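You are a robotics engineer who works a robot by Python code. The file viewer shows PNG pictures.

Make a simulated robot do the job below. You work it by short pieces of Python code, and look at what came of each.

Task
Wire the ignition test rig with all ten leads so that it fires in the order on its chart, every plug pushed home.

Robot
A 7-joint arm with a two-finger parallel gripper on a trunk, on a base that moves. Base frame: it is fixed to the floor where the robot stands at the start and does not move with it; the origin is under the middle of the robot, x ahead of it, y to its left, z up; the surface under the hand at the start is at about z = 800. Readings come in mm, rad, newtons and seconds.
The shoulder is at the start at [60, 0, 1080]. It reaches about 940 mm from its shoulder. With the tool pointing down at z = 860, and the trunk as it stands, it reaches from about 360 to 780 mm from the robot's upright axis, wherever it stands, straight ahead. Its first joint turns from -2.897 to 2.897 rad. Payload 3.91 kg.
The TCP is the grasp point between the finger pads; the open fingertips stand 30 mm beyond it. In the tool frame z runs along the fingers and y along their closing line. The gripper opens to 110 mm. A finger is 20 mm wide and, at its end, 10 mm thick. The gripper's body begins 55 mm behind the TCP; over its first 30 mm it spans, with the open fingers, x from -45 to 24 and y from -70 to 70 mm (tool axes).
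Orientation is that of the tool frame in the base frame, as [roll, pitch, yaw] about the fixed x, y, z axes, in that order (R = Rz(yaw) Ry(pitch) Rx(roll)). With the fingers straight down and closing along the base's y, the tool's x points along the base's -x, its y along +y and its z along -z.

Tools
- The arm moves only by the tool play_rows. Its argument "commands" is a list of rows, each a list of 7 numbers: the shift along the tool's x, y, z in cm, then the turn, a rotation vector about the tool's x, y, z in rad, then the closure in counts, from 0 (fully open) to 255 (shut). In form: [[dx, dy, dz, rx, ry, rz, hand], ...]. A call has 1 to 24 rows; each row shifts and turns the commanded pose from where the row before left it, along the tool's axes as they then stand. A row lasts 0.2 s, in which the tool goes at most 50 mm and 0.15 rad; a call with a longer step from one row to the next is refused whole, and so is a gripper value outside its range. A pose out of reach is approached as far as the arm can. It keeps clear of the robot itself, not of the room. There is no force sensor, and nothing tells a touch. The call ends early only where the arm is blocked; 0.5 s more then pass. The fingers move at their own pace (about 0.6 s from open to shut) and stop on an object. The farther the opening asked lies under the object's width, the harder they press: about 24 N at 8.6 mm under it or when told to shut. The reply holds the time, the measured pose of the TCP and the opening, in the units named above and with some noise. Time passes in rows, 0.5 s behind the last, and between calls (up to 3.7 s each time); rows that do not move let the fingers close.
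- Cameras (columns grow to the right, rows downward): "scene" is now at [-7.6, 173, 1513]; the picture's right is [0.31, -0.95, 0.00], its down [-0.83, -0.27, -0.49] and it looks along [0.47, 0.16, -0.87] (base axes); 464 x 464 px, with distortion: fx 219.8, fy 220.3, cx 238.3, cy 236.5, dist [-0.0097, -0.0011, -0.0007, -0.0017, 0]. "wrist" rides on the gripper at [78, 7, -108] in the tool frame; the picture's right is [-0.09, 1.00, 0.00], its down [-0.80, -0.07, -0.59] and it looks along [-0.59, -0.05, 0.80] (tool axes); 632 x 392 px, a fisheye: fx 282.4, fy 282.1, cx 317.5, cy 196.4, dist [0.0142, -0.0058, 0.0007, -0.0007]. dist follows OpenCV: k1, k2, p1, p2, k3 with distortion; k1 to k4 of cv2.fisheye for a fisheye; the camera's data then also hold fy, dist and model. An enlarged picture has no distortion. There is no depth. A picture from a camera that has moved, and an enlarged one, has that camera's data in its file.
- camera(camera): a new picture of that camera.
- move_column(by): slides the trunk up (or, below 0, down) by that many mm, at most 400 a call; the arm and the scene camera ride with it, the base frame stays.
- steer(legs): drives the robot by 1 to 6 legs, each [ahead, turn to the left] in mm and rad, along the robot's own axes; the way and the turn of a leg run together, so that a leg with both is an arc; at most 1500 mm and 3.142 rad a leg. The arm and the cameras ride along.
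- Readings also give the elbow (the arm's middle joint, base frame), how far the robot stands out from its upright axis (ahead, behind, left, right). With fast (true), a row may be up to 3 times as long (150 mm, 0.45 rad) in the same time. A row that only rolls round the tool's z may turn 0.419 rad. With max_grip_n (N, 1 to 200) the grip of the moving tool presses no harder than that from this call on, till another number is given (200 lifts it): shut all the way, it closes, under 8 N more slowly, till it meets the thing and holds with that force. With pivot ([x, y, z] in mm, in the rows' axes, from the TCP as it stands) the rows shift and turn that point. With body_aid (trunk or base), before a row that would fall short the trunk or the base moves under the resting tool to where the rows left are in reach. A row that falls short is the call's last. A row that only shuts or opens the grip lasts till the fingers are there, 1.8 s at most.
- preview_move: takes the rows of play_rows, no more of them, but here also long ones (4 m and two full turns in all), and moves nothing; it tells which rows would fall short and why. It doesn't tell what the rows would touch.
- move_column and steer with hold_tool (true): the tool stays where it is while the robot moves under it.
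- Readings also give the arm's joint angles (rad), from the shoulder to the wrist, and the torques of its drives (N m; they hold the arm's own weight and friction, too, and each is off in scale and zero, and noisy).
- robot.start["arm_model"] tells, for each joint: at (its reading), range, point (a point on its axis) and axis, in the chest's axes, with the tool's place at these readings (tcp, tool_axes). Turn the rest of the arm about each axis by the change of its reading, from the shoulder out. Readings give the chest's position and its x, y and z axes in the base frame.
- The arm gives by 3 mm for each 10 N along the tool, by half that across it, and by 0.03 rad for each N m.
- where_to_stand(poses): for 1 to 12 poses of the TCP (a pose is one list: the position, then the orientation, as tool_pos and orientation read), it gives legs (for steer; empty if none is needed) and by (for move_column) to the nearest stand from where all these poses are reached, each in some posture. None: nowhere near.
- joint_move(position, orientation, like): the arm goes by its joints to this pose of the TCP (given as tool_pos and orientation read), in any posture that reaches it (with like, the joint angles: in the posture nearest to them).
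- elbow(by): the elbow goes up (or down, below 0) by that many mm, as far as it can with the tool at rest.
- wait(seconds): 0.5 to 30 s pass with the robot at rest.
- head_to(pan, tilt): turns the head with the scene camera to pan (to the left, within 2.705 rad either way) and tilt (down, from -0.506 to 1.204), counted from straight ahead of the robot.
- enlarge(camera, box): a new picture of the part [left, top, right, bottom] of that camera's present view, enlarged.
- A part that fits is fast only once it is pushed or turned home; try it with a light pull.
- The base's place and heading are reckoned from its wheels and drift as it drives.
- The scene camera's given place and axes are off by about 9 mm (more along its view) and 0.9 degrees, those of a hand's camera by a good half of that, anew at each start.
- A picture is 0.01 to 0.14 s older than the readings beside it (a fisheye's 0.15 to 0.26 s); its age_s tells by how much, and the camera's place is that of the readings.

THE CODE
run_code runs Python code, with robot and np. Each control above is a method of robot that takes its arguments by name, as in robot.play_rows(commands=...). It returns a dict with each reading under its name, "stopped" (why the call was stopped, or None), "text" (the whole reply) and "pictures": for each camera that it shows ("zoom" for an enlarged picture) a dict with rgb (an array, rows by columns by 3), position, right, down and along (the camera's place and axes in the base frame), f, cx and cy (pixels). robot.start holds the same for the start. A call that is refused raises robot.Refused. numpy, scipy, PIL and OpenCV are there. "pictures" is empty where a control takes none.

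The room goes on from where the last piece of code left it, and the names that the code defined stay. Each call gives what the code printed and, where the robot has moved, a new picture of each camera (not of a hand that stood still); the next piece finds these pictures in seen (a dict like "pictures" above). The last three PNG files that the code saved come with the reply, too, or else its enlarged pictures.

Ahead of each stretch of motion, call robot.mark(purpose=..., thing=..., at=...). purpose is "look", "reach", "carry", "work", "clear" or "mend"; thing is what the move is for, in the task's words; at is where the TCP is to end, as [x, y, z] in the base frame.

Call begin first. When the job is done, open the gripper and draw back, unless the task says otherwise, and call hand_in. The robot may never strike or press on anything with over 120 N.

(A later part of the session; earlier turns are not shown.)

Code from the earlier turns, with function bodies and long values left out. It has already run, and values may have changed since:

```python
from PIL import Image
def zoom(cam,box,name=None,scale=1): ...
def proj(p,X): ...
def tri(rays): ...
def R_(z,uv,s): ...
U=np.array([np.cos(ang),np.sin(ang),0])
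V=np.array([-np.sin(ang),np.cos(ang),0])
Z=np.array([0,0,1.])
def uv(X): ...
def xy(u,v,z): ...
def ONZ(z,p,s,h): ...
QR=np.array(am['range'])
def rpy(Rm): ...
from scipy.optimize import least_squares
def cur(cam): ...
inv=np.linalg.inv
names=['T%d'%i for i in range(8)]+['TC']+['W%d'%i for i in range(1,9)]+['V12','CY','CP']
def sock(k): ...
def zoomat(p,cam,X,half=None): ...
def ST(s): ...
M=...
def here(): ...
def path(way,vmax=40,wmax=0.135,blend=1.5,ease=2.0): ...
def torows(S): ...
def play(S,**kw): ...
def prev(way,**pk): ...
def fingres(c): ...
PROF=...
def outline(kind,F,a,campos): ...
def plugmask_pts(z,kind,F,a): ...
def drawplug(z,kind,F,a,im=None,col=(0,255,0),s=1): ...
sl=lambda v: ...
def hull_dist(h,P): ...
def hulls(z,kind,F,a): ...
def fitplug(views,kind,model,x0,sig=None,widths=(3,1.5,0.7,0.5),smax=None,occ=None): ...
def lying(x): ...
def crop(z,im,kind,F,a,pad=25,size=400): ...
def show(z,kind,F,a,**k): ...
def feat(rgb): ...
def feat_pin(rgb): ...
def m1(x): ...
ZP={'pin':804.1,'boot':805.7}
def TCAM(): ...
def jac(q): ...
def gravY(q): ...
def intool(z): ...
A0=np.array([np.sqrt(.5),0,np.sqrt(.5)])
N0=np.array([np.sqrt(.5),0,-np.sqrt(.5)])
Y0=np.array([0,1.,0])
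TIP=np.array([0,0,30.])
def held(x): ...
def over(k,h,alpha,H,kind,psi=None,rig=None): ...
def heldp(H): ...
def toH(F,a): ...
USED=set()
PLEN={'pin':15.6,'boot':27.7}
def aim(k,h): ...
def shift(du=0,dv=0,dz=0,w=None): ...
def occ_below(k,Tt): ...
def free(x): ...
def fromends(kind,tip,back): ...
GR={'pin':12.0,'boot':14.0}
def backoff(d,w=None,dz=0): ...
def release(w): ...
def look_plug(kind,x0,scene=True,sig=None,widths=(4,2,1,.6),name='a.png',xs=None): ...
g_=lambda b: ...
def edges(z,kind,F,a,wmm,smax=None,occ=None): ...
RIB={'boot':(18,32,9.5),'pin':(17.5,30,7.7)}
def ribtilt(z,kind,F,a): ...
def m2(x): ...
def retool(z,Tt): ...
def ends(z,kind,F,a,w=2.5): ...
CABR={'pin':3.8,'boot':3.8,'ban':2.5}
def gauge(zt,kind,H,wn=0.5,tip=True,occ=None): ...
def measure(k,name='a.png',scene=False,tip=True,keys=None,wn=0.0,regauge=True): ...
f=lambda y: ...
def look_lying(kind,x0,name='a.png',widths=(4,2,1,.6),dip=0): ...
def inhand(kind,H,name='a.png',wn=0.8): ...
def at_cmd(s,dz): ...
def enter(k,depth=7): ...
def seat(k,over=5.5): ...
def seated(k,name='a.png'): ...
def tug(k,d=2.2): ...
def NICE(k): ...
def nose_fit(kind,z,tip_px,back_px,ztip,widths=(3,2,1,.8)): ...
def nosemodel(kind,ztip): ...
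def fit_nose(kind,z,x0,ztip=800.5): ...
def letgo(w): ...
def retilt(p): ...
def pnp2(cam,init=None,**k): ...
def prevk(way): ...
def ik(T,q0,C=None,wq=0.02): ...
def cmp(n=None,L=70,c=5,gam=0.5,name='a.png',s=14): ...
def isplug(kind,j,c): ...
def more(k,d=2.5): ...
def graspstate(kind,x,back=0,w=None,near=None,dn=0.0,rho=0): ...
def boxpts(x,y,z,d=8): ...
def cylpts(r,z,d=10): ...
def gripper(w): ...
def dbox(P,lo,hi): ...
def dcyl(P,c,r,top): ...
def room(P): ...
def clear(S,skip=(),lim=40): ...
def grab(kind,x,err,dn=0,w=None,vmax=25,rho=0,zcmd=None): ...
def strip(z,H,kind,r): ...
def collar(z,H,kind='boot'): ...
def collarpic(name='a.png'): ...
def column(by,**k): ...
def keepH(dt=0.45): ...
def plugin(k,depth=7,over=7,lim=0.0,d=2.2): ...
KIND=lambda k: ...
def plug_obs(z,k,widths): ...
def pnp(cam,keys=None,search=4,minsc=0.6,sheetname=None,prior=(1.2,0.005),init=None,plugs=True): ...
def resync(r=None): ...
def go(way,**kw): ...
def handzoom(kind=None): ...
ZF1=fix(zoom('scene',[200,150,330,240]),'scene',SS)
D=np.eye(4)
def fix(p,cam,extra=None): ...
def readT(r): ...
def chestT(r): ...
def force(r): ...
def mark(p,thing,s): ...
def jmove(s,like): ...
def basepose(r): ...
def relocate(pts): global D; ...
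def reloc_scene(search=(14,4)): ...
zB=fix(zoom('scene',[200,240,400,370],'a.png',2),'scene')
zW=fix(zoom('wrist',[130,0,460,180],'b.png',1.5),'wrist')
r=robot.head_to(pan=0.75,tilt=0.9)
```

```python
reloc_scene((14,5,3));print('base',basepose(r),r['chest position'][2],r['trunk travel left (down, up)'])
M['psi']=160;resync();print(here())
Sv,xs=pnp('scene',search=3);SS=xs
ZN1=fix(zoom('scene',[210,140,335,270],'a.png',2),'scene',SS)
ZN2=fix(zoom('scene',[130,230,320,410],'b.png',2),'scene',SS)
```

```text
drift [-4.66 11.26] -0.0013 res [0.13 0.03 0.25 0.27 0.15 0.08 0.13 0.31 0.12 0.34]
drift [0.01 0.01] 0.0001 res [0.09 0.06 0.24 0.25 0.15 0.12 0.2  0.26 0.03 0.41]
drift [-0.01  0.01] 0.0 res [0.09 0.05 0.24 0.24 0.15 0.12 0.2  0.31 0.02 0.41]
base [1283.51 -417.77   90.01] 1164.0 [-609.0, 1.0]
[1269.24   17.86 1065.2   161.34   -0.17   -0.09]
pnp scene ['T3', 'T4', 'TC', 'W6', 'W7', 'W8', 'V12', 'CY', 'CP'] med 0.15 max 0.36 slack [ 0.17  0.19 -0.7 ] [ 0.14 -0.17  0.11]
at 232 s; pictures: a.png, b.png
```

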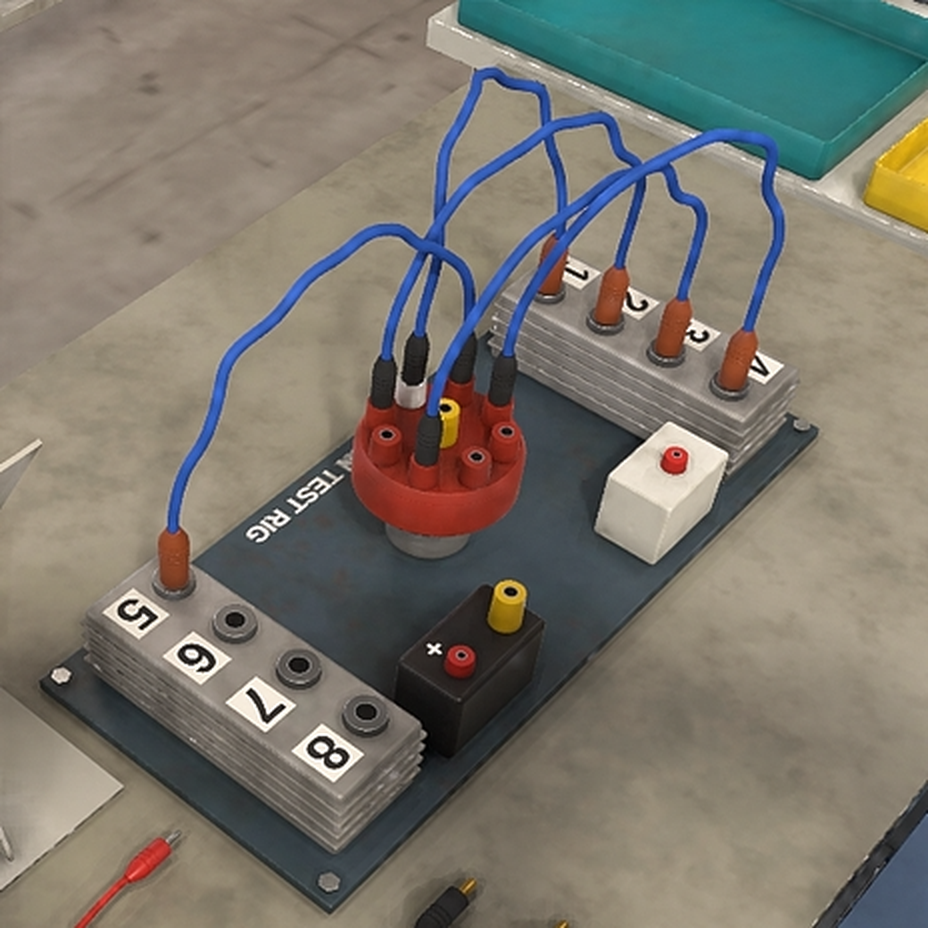

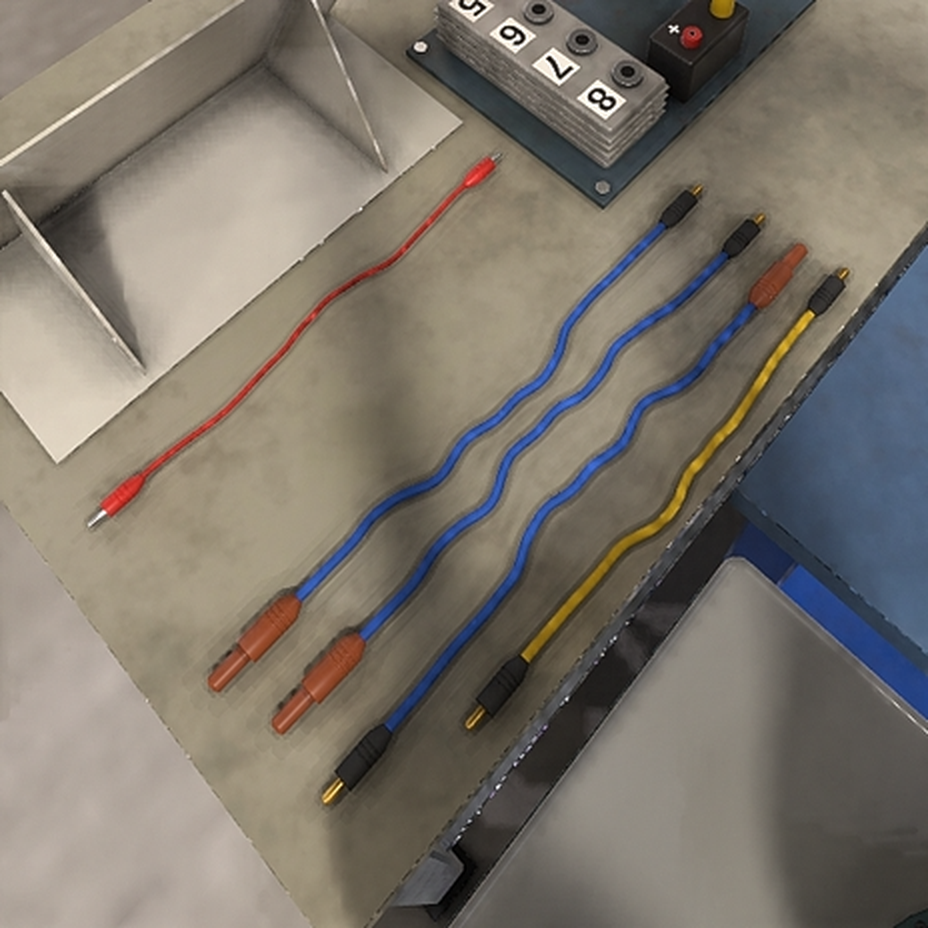

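```python
def pdist(P,L):
    L=np.array(L,float);a=L[:-1];e=L[1:]-a;t=np.clip(((P[:,None]-a)*e).sum(2)/(e*e).sum(1),0,1);return np.linalg.norm(P[:,None]-a-t[...,None]*e,axis=2).min(1)
TOP={'pin':39,'boot':44.3,'ban':30}
def fitarch(k0,k1,views,n=22,h=130):
    A=sock(k0)+TOP[KIND(k0)]*Z;B=sock(k1)+TOP[KIND(k1)]*Z;t=np.linspace(0,np.pi,n)[1:-1]
    X0=A+(B-A)*((1-np.cos(t))/2)[:,None]+h*np.sin(t)[:,None]*Z
    def f(x):
        P=np.vstack([A,x.reshape(-1,3),B]);o=[]
        for z,L,s in views:
            L=(np.array(L)+.5)/s-.5;Q=proj(z,P);o+=[pdist(Q[1:-1],L),0.5*pdist(L,Q)]
        d=np.linalg.norm(np.diff(P,axis=0),axis=1);Pe=np.vstack([A-d[0]*Z,P,B-d[-1]*Z])
        return np.concatenate(o+[(d-d.mean())*.5,0.25*np.diff(Pe,2,axis=0).ravel()])
    P=np.vstack([A,least_squares(f,X0.ravel(),max_nfev=60).x.reshape(-1,3),B]);return np.array([uv(p) for p in P])
PLY={('T2','W4'):([(182,238),(180,200),(170,165),(160,150),(130,132),(100,120),(75,118),(55,128),(47,150),(35,175),(35,210),(36,232)],[(508,355),(520,305),(550,260),(590,210),(640,170),(690,143),(725,133),(765,140),(772,165),(768,190),(778,225),(765,270),(750,330)]),
('T5','W3'):([(246,232),(244,205),(232,172),(212,155),(185,150),(150,151),(120,153),(95,163),(75,188),(52,212),(46,240),(47,262)],[(431,413),(445,365),(475,315),(515,258),(560,215),(605,185),(640,168),(670,170),(680,195),(702,212),(698,245),(683,298)]),
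('T7','W2'):([(244,256),(243,230),(235,208),(215,190),(190,182),(150,180),(125,182),(105,196),(80,208),(60,230),(52,255),(55,290)],[(386,356),(397,310),(420,255),(445,210),(490,165),(540,133),(575,121),(605,120),(620,150),(640,170),(637,210),(620,265)]),
('T0','W1'):([(218,262),(217,230),(215,205),(200,197),(180,196),(155,202),(135,220),(115,243),(95,255),(75,280),(66,300),(66,330)],[(419,333),(428,290),(438,240),(441,175),(460,125),(480,80),(495,73),(540,90),(550,140),(562,190),(559,235)]),
('T1','W5'):([(191,258),(196,230),(215,208),(245,186),(275,165),(305,155),(335,162),(360,165),(383,177),(385,205),(391,225),(387,255)],[(468,333),(472,300),(462,268),(435,248),(400,230),(360,240),(310,275),(270,320),(230,355),(215,420),(190,470),(174,530)])}
ARCH={}
for k,(a,b) in PLY.items():
    ARCH[k]=fitarch(*k,[(ZF1,a,1),(ZN1,b,2)]);print(k,'len %.0f'%np.linalg.norm(np.diff(ARCH[k],axis=0),axis=1).sum());print(ARCH[k][::2].round().T.astype(int))
from PIL import ImageDraw
def plan_view(extra=(),name='a.png',box=(560,1060,-250,480),s=1.5,grip=()):
    im=Image.new('RGB',(int((box[3]-box[2])*s),int((box[1]-box[0])*s)),'white');d=ImageDraw.Draw(im);f=lambda p:((box[3]-p[1])*s,(box[1]-p[0])*s)
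    for k in names:
        x,y=f(uv(sock(k)));d.ellipse([x-9*s,y-9*s,x+9*s,y+9*s],outline='black',fill='grey' if k in USED else None);d.text((x+14,y-5),k,fill='black')
    for P in list(ARCH.values())+list(extra):
        d.line([f(p) for p in P],fill='blue',width=3)
        for p in P[2:-1:3]: d.text(f(p),str(int(p[2])),fill='green')
    for st in grip:
        T=ST(st)
        for part,P in gripper(18).items():
            for p in (P@T[:3,:3].T+T[:3,3])[::2]: d.point(f(uv(p)),fill='red')
    im.save(name)
plan_view()
```

```text
('T2', 'W4') len 398
[[ 676  678  689  701  714  731  747  756  762  763  764]
 [ 275  279  285  298  327  359  390  409  423  432  435]
 [ 950  988 1023 1056 1076 1087 1080 1050 1015  978  939]]
('T5', 'W3') len 398
[[ 676  677  684  689  693  697  704  703  704  715  714]
 [ 197  205  218  242  277  314  351  383  408  424  433]
 [ 950  986 1020 1046 1059 1062 1059 1041 1012  979  940]]
('T7', 'W2') len 394
[[ 621  623  627  631  637  645  648  656  665  664  661]
 [ 220  224  236  259  293  329  365  394  416  432  435]
 [ 950  987 1022 1050 1064 1069 1062 1041 1011  977  939]]
('T0', 'W1') len 396
[[ 621  623  621  610  601  594  584  583  590  600  607]
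 [ 252  255  261  277  307  342  372  403  421  429  434]
 [ 950  989 1027 1059 1080 1081 1061 1041 1009  974  938]]
('T1', 'W5') len 401
[[ 644  646  643  638  636  632  626  622  622  617  611]
 [ 275  268  247  220  189  152  117   83   61   48   39]
 [ 950  987 1018 1044 1065 1069 1057 1042 1013  976  939]]
at 232 s; pictures: a.png
```

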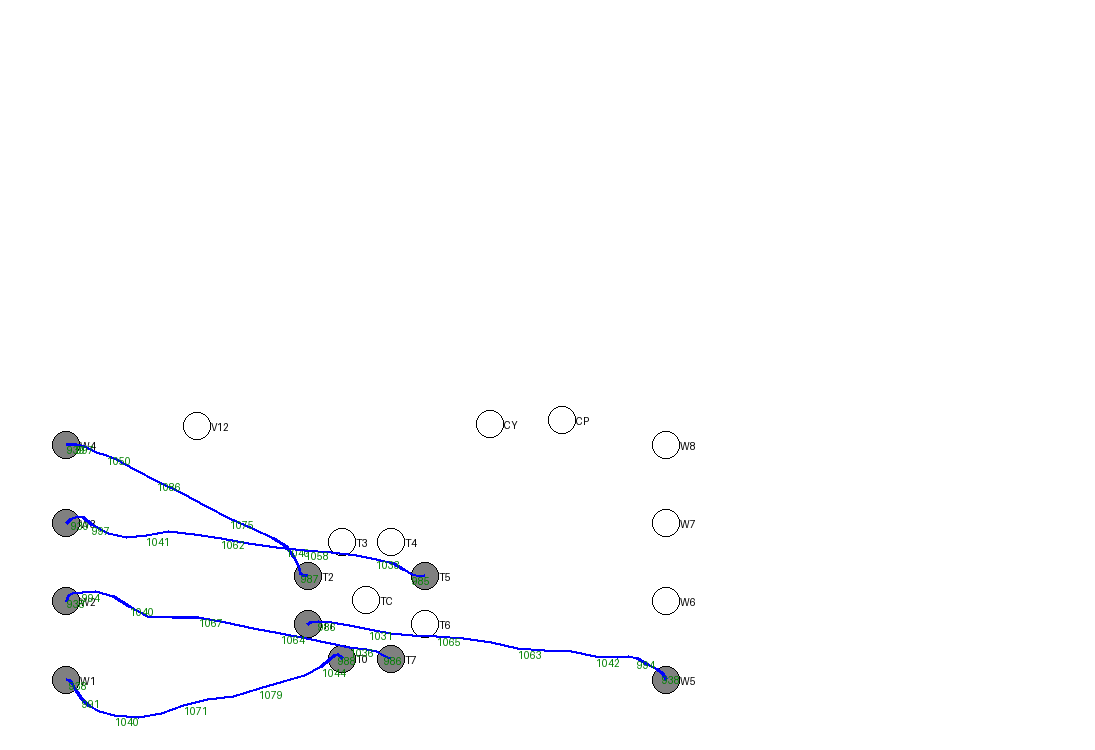

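```python
def fit_lying_px(kind,z,tip,back,s):
    x0=fromends(kind,ONZ(z,tip,s,ZP[kind]),ONZ(z,back,s,ZP[kind]));Sv=fix(cur('scene'),'scene',SS);zz=fix(zoomat(Sv,'scene',free(x0)[0],26),'scene',SS)
    y,e=fitplug([zz],kind,lambda y:lying([y[0],y[1],ZP[kind],y[2]]),x0[[0,1,3]]);x=np.array([y[0],y[1],ZP[kind],y[2]%360,0]);print(kind,x,e);return x
ZP.update(pin=805.5,boot=807.2,ban=804)
X8=fit_lying_px('pin',ZN2,(325,802),(387,730),2);XYL=fit_lying_px('pin',ZN2,(847,269),(814,311),2)
X6=fit_lying_px('pin',ZN2,(700,186),(665,224),2);X7=fit_lying_px('pin',ZN2,(762,215),(727,253),2)
def archclear(S,lim=25):
    best={}
    for i,s in enumerate(np.atleast_2d(S)):
        T=ST(s);Ti=inv(T);w=max(s[6] if len(s)>6 else 16,15)
        for k,P in ARCH.items():
            t=np.linspace(0,len(P)-1,80);Q=np.stack([np.interp(t,np.arange(len(P)),P[:,j]) for j in range(3)],1);Q=np.array([xy(*q) for q in Q])@Ti[:3,:3].T+Ti[:3,3];Qa=Q*[1,0,1]+np.abs(Q)*[0,1,0]
            ds={'fingers':np.minimum(dbox(Qa,[-10,w/2,0],[10,w/2+10,30]),dbox(Qa,[-10,w/2,-55],[10,w/2+16,0])),'body':np.minimum(dbox(Q,[-24,-66,-105],[24,66,-55]),dbox(Q,[-52,-22,-110],[-24,22,-72])),'camera':dbox(Q,[40,-10,-142],[118,25,-92]),
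                'wrist':np.hypot(np.maximum(np.hypot(Q[:,0],Q[:,1])-52,0),np.maximum(Q[:,2]+110,0))}
            for part,d in ds.items():
                if d.min()-3.5<best.get((part,k[0]),(lim,))[0]: best[(part,k[0])]=(round(float(d.min()-3.5)),i)
    print('arches',{f'{a}-{b}':v for (a,b),v in best.items()})
g=graspstate('pin',X8,near=270,dn=1.5);gh=g.copy();gh[2]=868
way=[[1040,-130,1010,215,12,0,30],[962,-400,900,262,40,0,30],list(gh)]
clear(path(way));prev(way+[list(g)])
for al in(102,107,112):
    t6=over('T6',15.5,al,[12,0,-1.5,0,0],'pin');print(al,t6,robot.where_to_stand(poses=[[*map(float,(inv(D)@ST(t6))[:3,3]),*map(float,rpy((inv(D)@ST(t6))[:3,:3]))]])['text'].replace('\n',' '));S_=[np.r_[t6,15],np.r_[t6-[0,0,16,0,0,0],15]];clear(S_);archclear(S_)
```

```text
pin [ 958.93 -468.08  805.5   269.95    0.  ] (250, 0.10540320140954497, 0.7)
pin [997.36  30.24 805.5   90.04   0.  ] (200, 0.16004380516010785, 0.555)
pin [860.1   11.68 805.5   89.65   0.  ] (127, 0.06686375210480638, 0.6850393700787402)
pin [916.46  25.45 805.5   88.77   0.  ] (137, 0.11725526854865384, 0.6496350364963503)
clearances {}
20 would fall short: row 13, 14, 15, 16, 17, 18, 19, 20 (row 13: the arm would meet the robot's body; short by 11.0 mm and 0.035 rad; another posture of the arm reaches the last pose; with body_aid the robot looks for a place from which the rows are in reach)
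102 [644.14 195.35 938.25 282.   -45.     0.  ] legs: None by: None
clearances {'fingers-cap': (22, 1), 'fingers-towers': (5, 1), 'fingers-plugs': (6, 0), 'body-plugs': (39, 1)}
arches {'fingers-T5': (9, 1), 'fingers-T7': (18, 0), 'body-T1': (1, 0), 'camera-T1': (21, 0), 'wrist-T1': (-4, 0)}
107 [644.26 195.38 938.25 287.   -45.     0.  ] legs: None by: None
clearances {'fingers-cap': (22, 1), 'fingers-towers': (5, 1), 'fingers-plugs': (6, 1), 'body-plugs': (36, 1)}
arches {'fingers-T5': (6, 1), 'fingers-T7': (20, 0), 'body-T1': (0, 0), 'wrist-T1': (-4, 0)}
112 [644.39 195.43 938.25 292.   -45.     0.  ] legs: None by: None
clearances {'fingers-cap': (22, 1), 'fingers-towers': (5, 1), 'fingers-plugs': (3, 0), 'body-plugs': (34, 1)}
arches {'fingers-T5': (4, 1), 'fingers-T7': (21, 0), 'body-T1': (-2, 0), 'wrist-T1': (2, 0)}
at 232 s; pictures: scene, wrist, 3004_zoom.png, 3006_zoom.png, 3008_zoom.png
```

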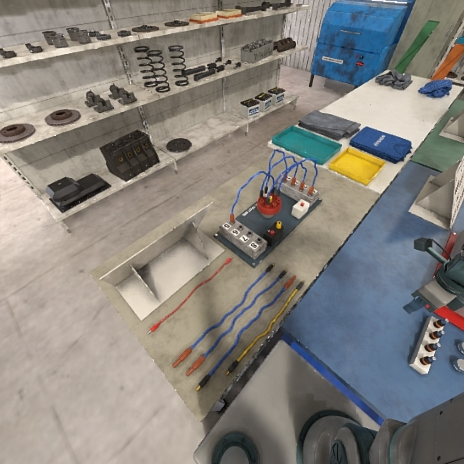

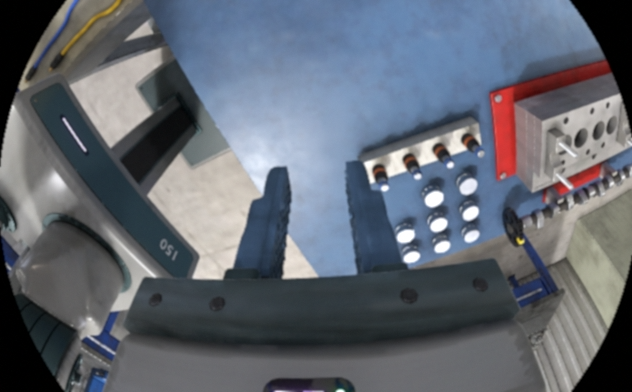

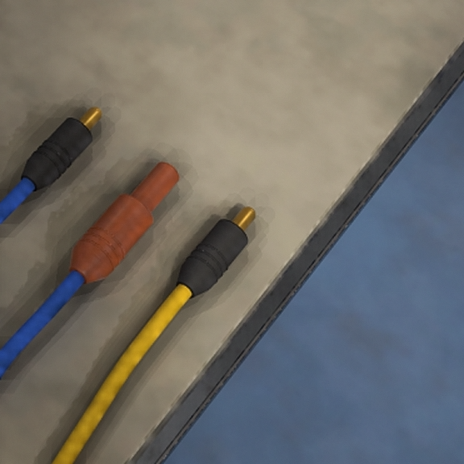

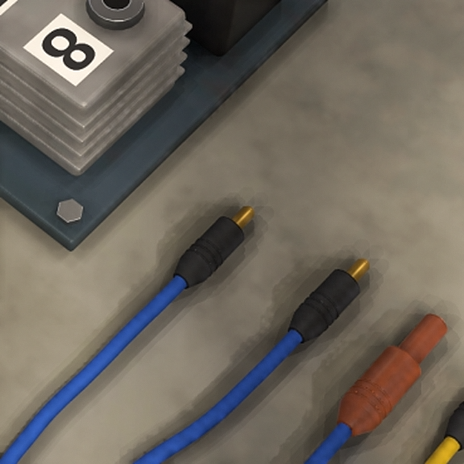

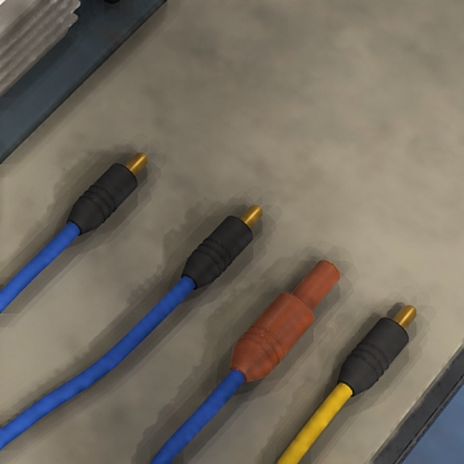

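```python
import inspect
print(here())
names=[k for k,v in globals().items() if inspect.isfunction(v)]
print(names)
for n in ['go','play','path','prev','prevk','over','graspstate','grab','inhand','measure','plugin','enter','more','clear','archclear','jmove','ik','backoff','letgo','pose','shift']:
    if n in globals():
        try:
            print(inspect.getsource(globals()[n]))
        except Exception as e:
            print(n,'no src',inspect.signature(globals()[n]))
```

```text
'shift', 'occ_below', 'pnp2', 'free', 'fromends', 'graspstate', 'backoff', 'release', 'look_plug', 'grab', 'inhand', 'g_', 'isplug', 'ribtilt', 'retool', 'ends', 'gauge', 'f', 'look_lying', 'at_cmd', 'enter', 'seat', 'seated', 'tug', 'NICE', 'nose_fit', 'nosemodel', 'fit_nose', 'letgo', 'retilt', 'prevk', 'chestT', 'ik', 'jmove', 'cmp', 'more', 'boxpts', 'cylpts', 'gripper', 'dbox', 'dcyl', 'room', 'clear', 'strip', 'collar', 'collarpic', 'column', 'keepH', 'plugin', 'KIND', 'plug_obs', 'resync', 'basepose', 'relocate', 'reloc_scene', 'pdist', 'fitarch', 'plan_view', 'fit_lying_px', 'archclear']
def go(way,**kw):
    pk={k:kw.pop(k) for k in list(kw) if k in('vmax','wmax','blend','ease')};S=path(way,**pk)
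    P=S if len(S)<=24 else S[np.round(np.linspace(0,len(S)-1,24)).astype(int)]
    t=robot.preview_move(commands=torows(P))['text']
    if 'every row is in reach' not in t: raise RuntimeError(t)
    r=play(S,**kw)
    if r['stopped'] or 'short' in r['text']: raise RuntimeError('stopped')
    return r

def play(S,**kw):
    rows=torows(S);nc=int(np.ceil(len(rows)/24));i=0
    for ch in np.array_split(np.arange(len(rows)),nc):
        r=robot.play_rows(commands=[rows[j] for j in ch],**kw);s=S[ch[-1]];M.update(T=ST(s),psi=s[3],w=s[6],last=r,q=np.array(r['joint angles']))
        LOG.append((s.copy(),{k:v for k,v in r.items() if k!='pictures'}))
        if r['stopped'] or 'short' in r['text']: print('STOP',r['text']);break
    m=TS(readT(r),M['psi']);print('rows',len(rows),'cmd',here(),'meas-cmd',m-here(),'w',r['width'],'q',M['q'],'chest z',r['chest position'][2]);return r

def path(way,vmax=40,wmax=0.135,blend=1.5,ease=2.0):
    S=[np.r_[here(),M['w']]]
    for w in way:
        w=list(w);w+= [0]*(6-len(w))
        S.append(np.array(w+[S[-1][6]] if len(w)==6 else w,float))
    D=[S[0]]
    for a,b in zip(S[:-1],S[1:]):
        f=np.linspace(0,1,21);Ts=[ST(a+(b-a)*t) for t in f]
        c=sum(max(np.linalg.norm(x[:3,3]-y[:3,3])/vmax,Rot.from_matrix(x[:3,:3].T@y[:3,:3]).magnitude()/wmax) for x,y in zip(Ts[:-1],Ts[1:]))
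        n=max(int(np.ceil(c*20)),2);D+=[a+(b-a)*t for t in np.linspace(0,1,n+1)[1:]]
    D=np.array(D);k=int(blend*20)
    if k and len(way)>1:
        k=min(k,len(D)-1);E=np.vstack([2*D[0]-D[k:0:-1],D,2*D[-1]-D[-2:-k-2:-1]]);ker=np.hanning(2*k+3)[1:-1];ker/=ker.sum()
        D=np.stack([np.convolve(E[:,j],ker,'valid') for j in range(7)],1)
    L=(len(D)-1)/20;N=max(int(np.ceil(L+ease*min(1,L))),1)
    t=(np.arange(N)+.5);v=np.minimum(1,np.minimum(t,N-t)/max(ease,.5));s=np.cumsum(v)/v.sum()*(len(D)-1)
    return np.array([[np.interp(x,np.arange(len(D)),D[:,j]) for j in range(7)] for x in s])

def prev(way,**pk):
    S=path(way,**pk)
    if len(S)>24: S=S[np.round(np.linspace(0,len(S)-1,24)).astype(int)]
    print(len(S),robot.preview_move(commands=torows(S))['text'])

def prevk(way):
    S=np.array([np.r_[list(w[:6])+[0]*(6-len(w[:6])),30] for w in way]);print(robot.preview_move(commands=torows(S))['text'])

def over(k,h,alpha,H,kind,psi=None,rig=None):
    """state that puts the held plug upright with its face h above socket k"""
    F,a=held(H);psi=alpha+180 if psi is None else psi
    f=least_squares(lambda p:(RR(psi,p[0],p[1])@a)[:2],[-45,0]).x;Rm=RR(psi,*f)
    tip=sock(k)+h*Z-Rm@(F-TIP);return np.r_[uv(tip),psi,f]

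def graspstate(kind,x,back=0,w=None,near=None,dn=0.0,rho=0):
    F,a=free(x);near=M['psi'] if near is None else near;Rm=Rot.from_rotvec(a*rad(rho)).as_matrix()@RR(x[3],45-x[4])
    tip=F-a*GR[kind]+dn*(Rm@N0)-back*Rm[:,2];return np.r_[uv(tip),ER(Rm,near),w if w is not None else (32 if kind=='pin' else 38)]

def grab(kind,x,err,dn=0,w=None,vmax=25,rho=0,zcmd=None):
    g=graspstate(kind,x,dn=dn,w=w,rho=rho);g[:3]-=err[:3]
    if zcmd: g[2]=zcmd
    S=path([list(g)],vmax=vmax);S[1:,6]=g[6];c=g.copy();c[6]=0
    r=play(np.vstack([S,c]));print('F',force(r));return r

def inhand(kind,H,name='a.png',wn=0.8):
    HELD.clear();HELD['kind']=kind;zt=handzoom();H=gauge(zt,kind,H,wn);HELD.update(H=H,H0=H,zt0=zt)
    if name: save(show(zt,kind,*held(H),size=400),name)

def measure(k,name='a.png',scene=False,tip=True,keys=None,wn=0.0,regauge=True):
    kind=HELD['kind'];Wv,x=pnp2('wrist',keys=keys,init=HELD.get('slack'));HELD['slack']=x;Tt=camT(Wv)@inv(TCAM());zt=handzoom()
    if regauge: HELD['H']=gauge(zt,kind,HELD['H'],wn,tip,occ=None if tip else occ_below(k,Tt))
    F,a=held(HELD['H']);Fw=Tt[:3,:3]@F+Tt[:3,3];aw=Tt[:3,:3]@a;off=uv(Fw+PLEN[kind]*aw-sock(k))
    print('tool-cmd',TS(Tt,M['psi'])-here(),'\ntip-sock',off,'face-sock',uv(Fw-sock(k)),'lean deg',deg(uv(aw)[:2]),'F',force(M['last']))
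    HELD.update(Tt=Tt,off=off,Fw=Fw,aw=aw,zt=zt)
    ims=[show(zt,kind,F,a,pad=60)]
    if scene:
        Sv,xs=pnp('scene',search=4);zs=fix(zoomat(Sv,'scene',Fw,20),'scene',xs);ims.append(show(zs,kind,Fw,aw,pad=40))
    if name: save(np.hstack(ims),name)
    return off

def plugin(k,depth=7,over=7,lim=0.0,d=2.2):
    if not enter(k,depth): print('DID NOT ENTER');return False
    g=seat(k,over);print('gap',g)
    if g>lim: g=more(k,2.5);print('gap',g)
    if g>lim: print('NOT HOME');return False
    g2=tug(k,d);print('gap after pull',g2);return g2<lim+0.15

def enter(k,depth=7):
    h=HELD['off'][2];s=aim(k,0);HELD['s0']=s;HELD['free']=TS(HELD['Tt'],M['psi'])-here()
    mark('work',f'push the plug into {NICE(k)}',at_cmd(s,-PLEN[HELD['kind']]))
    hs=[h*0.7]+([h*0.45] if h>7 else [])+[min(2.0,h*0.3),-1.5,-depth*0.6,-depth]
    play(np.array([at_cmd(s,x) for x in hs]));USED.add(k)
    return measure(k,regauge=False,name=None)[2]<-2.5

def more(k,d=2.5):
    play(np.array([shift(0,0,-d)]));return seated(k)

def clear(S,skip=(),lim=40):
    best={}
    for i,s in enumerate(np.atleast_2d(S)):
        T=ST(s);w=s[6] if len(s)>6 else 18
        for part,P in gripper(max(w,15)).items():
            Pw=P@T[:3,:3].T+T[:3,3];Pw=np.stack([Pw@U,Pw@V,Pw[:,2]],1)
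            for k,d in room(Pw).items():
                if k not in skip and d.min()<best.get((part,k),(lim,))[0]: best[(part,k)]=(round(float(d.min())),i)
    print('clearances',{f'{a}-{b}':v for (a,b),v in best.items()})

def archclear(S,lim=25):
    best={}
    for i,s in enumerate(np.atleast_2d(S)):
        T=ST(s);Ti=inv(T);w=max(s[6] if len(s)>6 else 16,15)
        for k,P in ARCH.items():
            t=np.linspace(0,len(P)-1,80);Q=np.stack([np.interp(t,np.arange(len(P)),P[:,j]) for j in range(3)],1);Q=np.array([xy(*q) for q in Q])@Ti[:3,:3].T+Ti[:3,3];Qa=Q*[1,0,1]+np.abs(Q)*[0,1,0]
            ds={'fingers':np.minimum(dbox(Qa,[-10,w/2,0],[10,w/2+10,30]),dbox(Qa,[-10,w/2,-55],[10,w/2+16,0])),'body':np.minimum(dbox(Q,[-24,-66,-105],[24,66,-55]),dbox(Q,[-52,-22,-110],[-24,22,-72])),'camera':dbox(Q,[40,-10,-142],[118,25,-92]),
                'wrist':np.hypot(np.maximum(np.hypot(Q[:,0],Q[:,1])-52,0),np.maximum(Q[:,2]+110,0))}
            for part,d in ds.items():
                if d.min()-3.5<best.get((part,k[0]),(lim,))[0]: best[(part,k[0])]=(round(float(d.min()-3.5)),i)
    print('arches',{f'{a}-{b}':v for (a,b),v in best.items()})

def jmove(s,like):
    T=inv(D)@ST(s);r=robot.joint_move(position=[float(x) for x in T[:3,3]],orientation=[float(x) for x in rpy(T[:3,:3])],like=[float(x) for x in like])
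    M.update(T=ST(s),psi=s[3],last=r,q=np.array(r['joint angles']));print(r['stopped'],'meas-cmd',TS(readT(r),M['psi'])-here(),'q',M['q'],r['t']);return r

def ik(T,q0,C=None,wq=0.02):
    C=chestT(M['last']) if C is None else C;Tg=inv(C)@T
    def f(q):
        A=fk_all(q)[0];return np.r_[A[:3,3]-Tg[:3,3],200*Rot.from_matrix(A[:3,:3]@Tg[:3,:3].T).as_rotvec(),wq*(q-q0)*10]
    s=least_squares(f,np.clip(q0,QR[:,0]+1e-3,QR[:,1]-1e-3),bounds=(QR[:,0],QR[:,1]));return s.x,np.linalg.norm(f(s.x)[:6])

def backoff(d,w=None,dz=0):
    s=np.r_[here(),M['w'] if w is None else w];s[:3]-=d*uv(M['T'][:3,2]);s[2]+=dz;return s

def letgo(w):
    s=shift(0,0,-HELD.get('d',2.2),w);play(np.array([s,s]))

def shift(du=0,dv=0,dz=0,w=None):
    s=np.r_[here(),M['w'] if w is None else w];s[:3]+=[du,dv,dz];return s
at 232 s; pictures: none, as the robot has not moved
```

```python
print(here())
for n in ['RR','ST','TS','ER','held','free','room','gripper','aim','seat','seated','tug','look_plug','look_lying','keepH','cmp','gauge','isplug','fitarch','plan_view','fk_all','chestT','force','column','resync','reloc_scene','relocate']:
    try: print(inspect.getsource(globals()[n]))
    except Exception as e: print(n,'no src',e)
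print(PROF,PLEN,GR,RIB,CABR,TOP,QR)
```

```text
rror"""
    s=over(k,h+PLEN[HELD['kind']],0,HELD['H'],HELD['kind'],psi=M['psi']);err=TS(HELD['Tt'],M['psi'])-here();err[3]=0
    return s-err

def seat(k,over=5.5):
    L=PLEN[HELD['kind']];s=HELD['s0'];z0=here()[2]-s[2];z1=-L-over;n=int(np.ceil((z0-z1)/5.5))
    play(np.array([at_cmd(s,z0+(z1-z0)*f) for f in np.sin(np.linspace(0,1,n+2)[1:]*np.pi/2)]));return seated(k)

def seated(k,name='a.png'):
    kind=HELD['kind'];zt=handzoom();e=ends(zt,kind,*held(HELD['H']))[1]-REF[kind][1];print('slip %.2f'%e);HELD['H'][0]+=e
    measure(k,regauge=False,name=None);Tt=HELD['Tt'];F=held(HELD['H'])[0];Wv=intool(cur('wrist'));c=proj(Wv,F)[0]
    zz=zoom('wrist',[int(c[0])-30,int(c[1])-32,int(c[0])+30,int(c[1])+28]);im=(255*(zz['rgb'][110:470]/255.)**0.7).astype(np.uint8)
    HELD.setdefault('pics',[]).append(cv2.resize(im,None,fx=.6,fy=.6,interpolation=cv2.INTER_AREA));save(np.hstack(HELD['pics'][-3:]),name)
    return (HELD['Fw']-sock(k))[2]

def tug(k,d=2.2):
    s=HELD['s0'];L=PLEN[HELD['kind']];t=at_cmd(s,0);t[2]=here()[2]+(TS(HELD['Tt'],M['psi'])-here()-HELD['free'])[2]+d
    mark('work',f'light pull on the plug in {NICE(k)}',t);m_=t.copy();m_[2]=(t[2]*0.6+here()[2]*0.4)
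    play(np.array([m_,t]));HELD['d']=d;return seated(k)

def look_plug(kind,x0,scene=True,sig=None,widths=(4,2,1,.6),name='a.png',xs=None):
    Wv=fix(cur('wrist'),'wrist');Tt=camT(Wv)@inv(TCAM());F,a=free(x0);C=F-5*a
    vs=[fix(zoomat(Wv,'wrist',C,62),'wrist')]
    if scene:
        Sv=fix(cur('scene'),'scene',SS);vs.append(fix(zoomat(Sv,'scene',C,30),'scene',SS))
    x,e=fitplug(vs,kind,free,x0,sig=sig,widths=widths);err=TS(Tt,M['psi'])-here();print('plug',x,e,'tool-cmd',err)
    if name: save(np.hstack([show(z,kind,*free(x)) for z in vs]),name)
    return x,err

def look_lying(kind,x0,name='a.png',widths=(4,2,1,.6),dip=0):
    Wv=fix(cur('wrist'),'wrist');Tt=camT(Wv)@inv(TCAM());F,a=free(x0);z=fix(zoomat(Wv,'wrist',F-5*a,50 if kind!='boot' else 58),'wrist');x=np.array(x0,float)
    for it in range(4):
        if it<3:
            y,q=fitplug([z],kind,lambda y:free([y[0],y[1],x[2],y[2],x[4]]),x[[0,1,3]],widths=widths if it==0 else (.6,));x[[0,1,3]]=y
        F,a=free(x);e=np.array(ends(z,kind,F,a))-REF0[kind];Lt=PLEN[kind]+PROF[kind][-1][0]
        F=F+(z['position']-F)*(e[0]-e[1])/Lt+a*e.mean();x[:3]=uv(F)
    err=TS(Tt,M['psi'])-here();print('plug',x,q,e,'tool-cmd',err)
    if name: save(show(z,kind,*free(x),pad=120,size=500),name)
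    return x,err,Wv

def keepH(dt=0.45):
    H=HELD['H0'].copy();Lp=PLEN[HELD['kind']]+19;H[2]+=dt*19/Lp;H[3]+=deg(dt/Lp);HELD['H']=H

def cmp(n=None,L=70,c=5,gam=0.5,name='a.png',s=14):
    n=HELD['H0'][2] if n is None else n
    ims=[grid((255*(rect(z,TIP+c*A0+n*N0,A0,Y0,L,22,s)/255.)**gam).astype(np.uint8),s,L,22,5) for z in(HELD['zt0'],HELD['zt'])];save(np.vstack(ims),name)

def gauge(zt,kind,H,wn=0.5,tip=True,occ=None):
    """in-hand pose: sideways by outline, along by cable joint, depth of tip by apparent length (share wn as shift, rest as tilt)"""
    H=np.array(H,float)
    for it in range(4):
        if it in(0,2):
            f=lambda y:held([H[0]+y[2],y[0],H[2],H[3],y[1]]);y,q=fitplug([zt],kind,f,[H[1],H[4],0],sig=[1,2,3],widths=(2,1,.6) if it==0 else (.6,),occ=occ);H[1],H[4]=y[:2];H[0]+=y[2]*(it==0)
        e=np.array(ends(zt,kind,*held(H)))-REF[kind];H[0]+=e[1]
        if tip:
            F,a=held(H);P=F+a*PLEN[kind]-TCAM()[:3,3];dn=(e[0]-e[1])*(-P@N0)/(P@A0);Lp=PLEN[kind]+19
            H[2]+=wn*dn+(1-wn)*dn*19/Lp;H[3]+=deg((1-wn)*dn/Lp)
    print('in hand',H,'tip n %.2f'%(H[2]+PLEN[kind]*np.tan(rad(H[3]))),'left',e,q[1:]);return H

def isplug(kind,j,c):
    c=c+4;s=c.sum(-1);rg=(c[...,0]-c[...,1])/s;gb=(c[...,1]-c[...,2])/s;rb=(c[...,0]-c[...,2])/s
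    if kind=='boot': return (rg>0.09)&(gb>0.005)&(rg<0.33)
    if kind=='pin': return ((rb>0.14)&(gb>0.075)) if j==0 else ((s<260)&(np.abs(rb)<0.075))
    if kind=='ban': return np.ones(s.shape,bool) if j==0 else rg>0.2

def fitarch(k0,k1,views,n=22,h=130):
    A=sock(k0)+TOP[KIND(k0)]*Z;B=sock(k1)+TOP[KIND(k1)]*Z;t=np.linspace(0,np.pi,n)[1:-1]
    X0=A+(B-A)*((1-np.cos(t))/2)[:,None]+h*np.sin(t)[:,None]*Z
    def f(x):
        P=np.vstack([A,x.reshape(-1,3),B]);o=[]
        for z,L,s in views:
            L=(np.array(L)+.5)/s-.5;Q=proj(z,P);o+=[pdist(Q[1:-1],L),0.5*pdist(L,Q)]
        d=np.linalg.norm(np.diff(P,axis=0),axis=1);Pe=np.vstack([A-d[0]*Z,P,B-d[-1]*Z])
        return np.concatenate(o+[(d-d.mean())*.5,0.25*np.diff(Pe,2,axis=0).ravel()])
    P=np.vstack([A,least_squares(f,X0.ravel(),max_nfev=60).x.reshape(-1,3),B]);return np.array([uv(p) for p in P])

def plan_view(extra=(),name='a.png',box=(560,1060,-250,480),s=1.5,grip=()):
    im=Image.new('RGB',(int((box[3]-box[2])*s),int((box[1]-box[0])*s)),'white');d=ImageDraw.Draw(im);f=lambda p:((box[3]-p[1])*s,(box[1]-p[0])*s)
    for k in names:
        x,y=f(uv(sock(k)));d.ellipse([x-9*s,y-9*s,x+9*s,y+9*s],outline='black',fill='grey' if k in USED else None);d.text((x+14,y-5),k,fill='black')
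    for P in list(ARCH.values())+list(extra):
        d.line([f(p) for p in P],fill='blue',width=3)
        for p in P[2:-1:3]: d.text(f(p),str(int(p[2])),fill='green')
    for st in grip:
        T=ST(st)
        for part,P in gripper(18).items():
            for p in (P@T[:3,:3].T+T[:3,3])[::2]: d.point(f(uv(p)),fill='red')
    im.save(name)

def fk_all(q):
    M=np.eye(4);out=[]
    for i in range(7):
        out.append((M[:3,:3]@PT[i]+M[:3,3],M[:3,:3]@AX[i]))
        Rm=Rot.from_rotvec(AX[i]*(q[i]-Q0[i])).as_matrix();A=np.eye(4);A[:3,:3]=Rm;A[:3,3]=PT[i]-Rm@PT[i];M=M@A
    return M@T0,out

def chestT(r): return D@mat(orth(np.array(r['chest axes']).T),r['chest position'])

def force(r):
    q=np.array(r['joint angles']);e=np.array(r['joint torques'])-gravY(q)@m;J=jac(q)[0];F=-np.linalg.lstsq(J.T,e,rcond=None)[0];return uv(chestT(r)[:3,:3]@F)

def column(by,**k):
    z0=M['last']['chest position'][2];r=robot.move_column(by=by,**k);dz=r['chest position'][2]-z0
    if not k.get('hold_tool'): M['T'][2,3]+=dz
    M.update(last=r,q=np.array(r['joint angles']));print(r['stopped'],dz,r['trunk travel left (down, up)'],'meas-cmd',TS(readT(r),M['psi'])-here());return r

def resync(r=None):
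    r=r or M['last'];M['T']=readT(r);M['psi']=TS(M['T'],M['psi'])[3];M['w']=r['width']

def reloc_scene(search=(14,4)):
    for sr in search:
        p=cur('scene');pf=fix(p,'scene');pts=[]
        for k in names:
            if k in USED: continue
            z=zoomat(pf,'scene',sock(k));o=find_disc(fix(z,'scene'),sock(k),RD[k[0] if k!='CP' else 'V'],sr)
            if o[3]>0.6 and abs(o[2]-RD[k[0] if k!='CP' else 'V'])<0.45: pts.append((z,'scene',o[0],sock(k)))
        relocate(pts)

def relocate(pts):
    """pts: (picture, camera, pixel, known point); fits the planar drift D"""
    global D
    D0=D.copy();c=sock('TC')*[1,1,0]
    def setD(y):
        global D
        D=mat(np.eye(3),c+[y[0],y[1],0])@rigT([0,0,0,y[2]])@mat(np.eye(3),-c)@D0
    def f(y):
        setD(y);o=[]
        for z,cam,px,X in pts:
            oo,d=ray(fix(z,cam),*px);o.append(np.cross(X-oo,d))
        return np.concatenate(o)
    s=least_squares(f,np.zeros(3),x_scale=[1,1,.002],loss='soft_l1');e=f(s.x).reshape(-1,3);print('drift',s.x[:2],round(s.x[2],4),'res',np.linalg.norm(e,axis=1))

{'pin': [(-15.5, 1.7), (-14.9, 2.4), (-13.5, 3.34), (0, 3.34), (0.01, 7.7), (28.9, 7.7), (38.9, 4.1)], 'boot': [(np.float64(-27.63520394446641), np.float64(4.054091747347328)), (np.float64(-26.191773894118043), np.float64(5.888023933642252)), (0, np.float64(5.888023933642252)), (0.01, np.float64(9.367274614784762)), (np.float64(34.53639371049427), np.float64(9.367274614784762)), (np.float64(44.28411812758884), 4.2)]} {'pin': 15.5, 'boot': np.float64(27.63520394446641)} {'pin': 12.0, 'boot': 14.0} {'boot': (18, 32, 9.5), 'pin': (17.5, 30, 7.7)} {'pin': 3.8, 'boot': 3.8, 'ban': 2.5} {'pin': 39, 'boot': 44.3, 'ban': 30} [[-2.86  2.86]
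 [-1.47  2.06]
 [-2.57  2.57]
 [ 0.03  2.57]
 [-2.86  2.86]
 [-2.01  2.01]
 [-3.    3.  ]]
at 232 s; pictures: none, as the robot has not moved
```

```python
r=robot.camera(camera='scene');p=r['pictures']['scene']
from PIL import Image
Image.fromarray(p['rgb']).resize((928,928),Image.LANCZOS).save('s.png')
r=robot.camera(camera='wrist');p=r['pictures']['wrist']
Image.fromarray(p['rgb']).resize((948,588),Image.LANCZOS).save('w.png')
print({k:np.round(v).tolist() for k,v in ARCH.items()})
```

```text
{('T2', 'W4'): [[676.0, 275.0, 950.0], [676.0, 278.0, 969.0], [678.0, 279.0, 988.0], [683.0, 281.0, 1006.0], [689.0, 285.0, 1023.0], [695.0, 289.0, 1041.0], [701.0, 298.0, 1056.0], [707.0, 312.0, 1067.0], [714.0, 327.0, 1076.0], [722.0, 343.0, 1082.0], [731.0, 359.0, 1087.0], [739.0, 375.0, 1086.0], [747.0, 390.0, 1080.0], [753.0, 402.0, 1068.0], [756.0, 409.0, 1050.0], [758.0, 416.0, 1032.0], [762.0, 423.0, 1015.0], [764.0, 429.0, 997.0], [763.0, 432.0, 978.0], [764.0, 434.0, 959.0], [764.0, 435.0, 939.0], [764.0, 436.0, 920.0]], ('T5', 'W3'): [[676.0, 197.0, 950.0], [676.0, 200.0, 968.0], [677.0, 205.0, 986.0], [681.0, 211.0, 1003.0], [684.0, 218.0, 1020.0], [687.0, 229.0, 1034.0], [689.0, 242.0, 1046.0], [691.0, 259.0, 1053.0], [693.0, 277.0, 1059.0], [695.0, 295.0, 1061.0], [697.0, 314.0, 1062.0], [701.0, 333.0, 1062.0], [704.0, 351.0, 1059.0], [706.0, 368.0, 1052.0], [703.0, 383.0, 1041.0], [702.0, 396.0, 1027.0], [704.0, 408.0, 1012.0], [710.0, 419.0, 998.0], [715.0, 424.0, 979.0], [715.0, 428.0, 960.0], [714.0, 433.0, 940.0], [711.0, 436.0, 920.0]], ('T7', 'W2'): [[621.0, 220.0, 950.0], [622.0, 222.0, 968.0], [623.0, 224.0, 987.0], [625.0, 229.0, 1005.0], [627.0, 236.0, 1022.0], [628.0, 247.0, 1037.0], [631.0, 259.0, 1050.0], [634.0, 275.0, 1058.0], [637.0, 293.0, 1064.0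], [641.0, 311.0, 1067.0], [645.0, 329.0, 1069.0], [649.0, 348.0, 1068.0], [648.0, 365.0, 1062.0], [649.0, 381.0, 1053.0], [656.0, 394.0, 1041.0], [662.0, 404.0, 1026.0], [665.0, 416.0, 1011.0], [665.0, 425.0, 995.0], [664.0, 432.0, 977.0], [663.0, 434.0, 958.0], [661.0, 435.0, 939.0], [659.0, 436.0, 920.0]], ('T0', 'W1'): [[621.0, 252.0, 950.0], [623.0, 253.0, 969.0], [623.0, 255.0, 989.0], [623.0, 257.0, 1008.0], [621.0, 261.0, 1027.0], [616.0, 266.0, 1045.0], [610.0, 277.0, 1059.0], [606.0, 291.0, 1071.0], [601.0, 307.0, 1080.0], [596.0, 324.0, 1084.0], [594.0, 342.0, 1081.0], [590.0, 357.0, 1072.0], [584.0, 372.0, 1061.0], [582.0, 388.0, 1051.0], [583.0, 403.0, 1041.0], [586.0, 414.0, 1025.0], [590.0, 421.0, 1009.0], [595.0, 426.0, 991.0], [600.0, 429.0, 974.0], [605.0, 432.0, 957.0], [607.0, 434.0, 938.0], [607.0, 436.0, 920.0]], ('T1', 'W5'): [[644.0, 275.0, 950.0], [645.0, 273.0, 969.0], [646.0, 268.0, 987.0], [645.0, 259.0, 1003.0], [643.0, 247.0, 1018.0], [640.0, 234.0, 1031.0], [638.0, 220.0, 1044.0], [636.0, 205.0, 1056.0], [636.0, 189.0, 1065.0], [634.0, 171.0, 1070.0], [632.0, 152.0, 1069.0], [628.0, 135.0, 1064.0], [626.0, 117.0, 1057.0], [626.0, 99.0, 1051.0], [622.0, 83.0, 1042.0], [622.0, 68.0, 1031.0], [622.0, 61.0, 1013.0], [621.0, 55.0, 995.0], [617.0, 48.0, 976.0], [614.0, 41.0, 958.0], [611.0, 39.0, 939.0], [607.0, 36.0, 920.0]]}
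at 232 s; pictures: s.png, w.png
```

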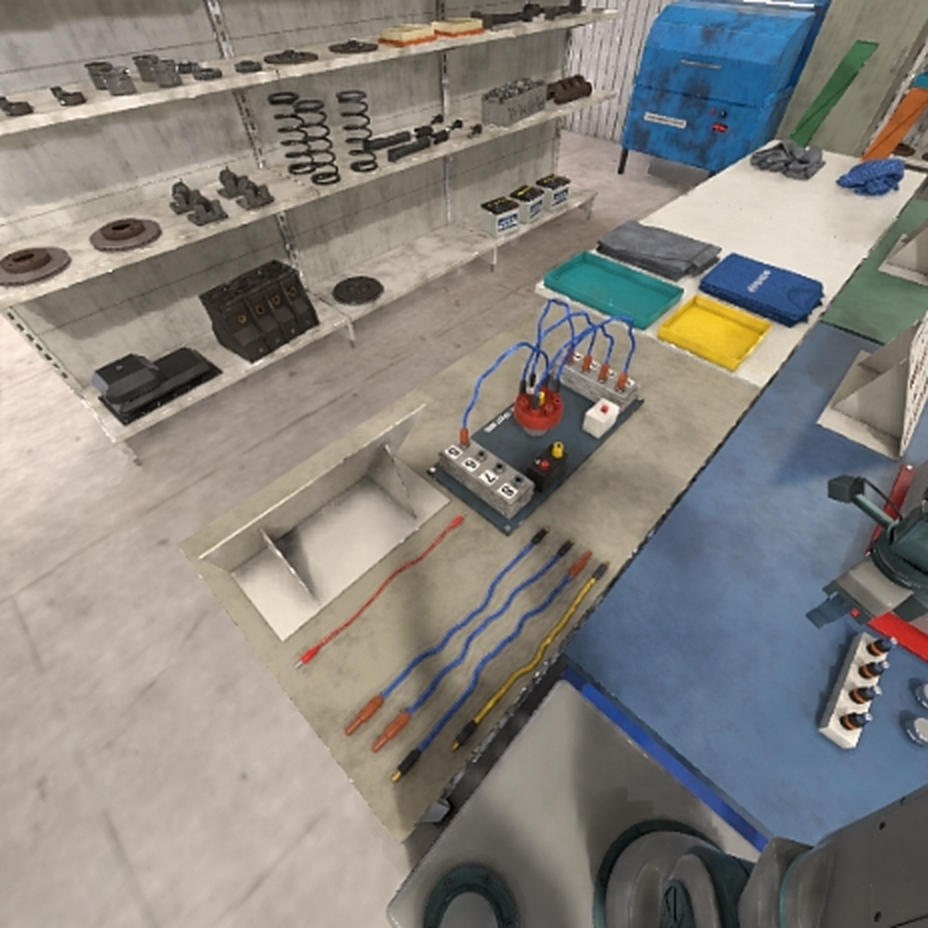

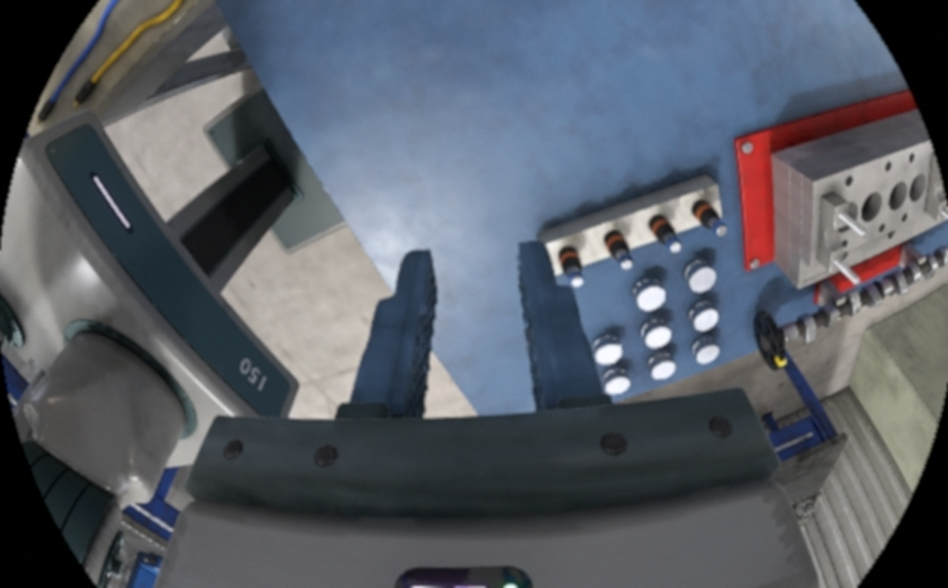

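```python
print(here())
print(A0,N0,Y0,TIP,U,V,D)
print(X6,X7,X8,XYL)
```

```text
[1269.24   17.86 1065.2   161.34   -0.17   -0.09]
[0.71 0.   0.71] [ 0.71  0.   -0.71] [0. 1. 0.] [ 0.  0. 30.] [0.97 0.24 0.  ] [-0.24  0.97  0.  ] [[  1.    -0.01   0.    -0.17]
 [  0.01   1.     0.   -58.73]
 [  0.     0.     1.     0.  ]
 [  0.     0.     0.     1.  ]]
[860.1   11.68 805.5   89.65   0.  ] [916.46  25.45 805.5   88.77   0.  ] [ 958.93 -468.08  805.5   269.95    0.  ] [997.36  30.24 805.5   90.04   0.  ]
at 232 s; pictures: none, as the robot has not moved
```

```python
Hp=np.array([12,0,-1.5,0,0.]);Hb=np.array([14,0,3,0,0.])
def pv(way):
    S=np.array([np.r_[list(w[:6])+[0]*(6-len(w[:6])),30] for w in way]);r=robot.preview_move(commands=torows(S));return r
r=pv([[1040,-80,1050,230,0],[860,0,1000,285,-30],over('T6',25,105,Hp,'pin'),over('T6',-7,105,Hp,'pin')]);print({k:v for k,v in r.items() if k!='pictures'})
for k,al in [('T6',100),('T6',110),('TC',160),('T4',170),('T3',168),('V12',135),('CY',170),('CP',175)]:
    print(k,al,pv([[1040,-80,1050,230,0],[860,0,1000,285,-30],over(k,45,al,Hp,'pin'),over(k,-7,al,Hp,'pin')])['text'])
```

```text
{'stopped': None, 'text': 'every row is in reach', 'every row is in reach': ''}
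T6 100 every row is in reach
T6 110 every row is in reach
TC 160 every row is in reach
T4 170 every row is in reach
T3 168 every row is in reach
V12 135 every row is in reach
CY 170 every row is in reach
CP 175 every row is in reach
at 232 s; pictures: scene, wrist
```

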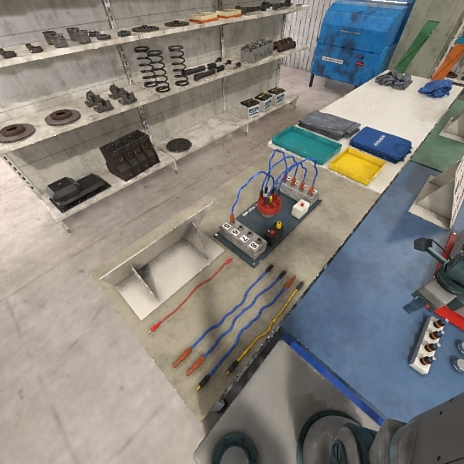

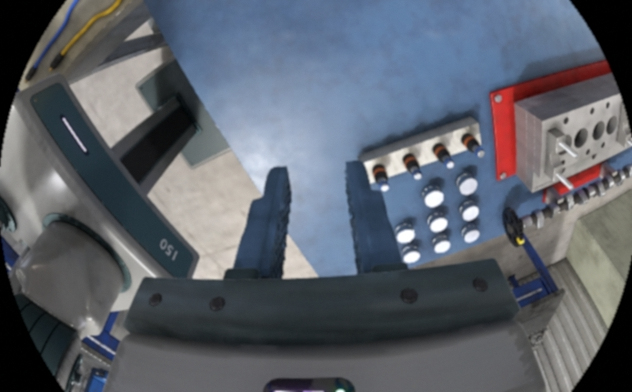

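```python
g=graspstate('pin',X8,near=270,dn=1.5);print(g)
hov=g.copy();hov[2]=868
for way in ([[1040,-130,1010,215,12],[962,-400,900,262,40],hov,g],
            [[1000,-50,1010,230,20],[930,-250,930,270,45],[950,-380,890,270,45],hov,g],
            [[960,0,1010,250,45],[900,-250,930,270,45],[920,-400,890,270,45],hov,g],
            [[1100,-50,1010,270,45],[960,-250,900,270,45],hov,g]):
    print(pv(way)['text']);print()
print({k:v for k,v in M['last'].items() if k not in('pictures','text')})
```

```text
[ 958.94 -456.08  807.    269.95   45.      0.     32.  ]
would fall short: row 2, 3, 4 (row 2: the arm would meet the robot's body; short by 116.0 mm and 0.384 rad; another posture of the arm reaches the last pose; with body_aid the robot looks for a place from which the rows are in reach)

every row is in reach

every row is in reach

every row is in reach

{'stopped': None, 't': 232.4, 'tool_pos': [1231.3, 370.4, 1095.2], 'orientation': [3.14, 0.003, 3.05], 'width': 30.3, 'joint angles': [-0.471, 0.206, -0.463, 2.206, 0.126, 0.756, 1.824], 'joint torques': [-0.1, -10.33, -0.76, -6.4, 0.09, -0.05, 0.09], 'elbow': [1279.4, 102.6, 1530.0], 'trunk travel left (down, up)': [-609.0, 1.0], 'robot x, y, heading': [1346.3, -50.0, 1.805], 'stands out': [494.0, 252.0, 281.0, 258.0], 'chest position': [1348.1, -48.3, 1164.0], 'chest axes': [[-0.2347, 0.9721, 0.0], [-0.9721, -0.2347, -0.0001], [-0.0001, 0.0, 1.0]], 'head pan, tilt': [0.752, 0.901]}
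at 232 s; pictures: scene, wrist
```

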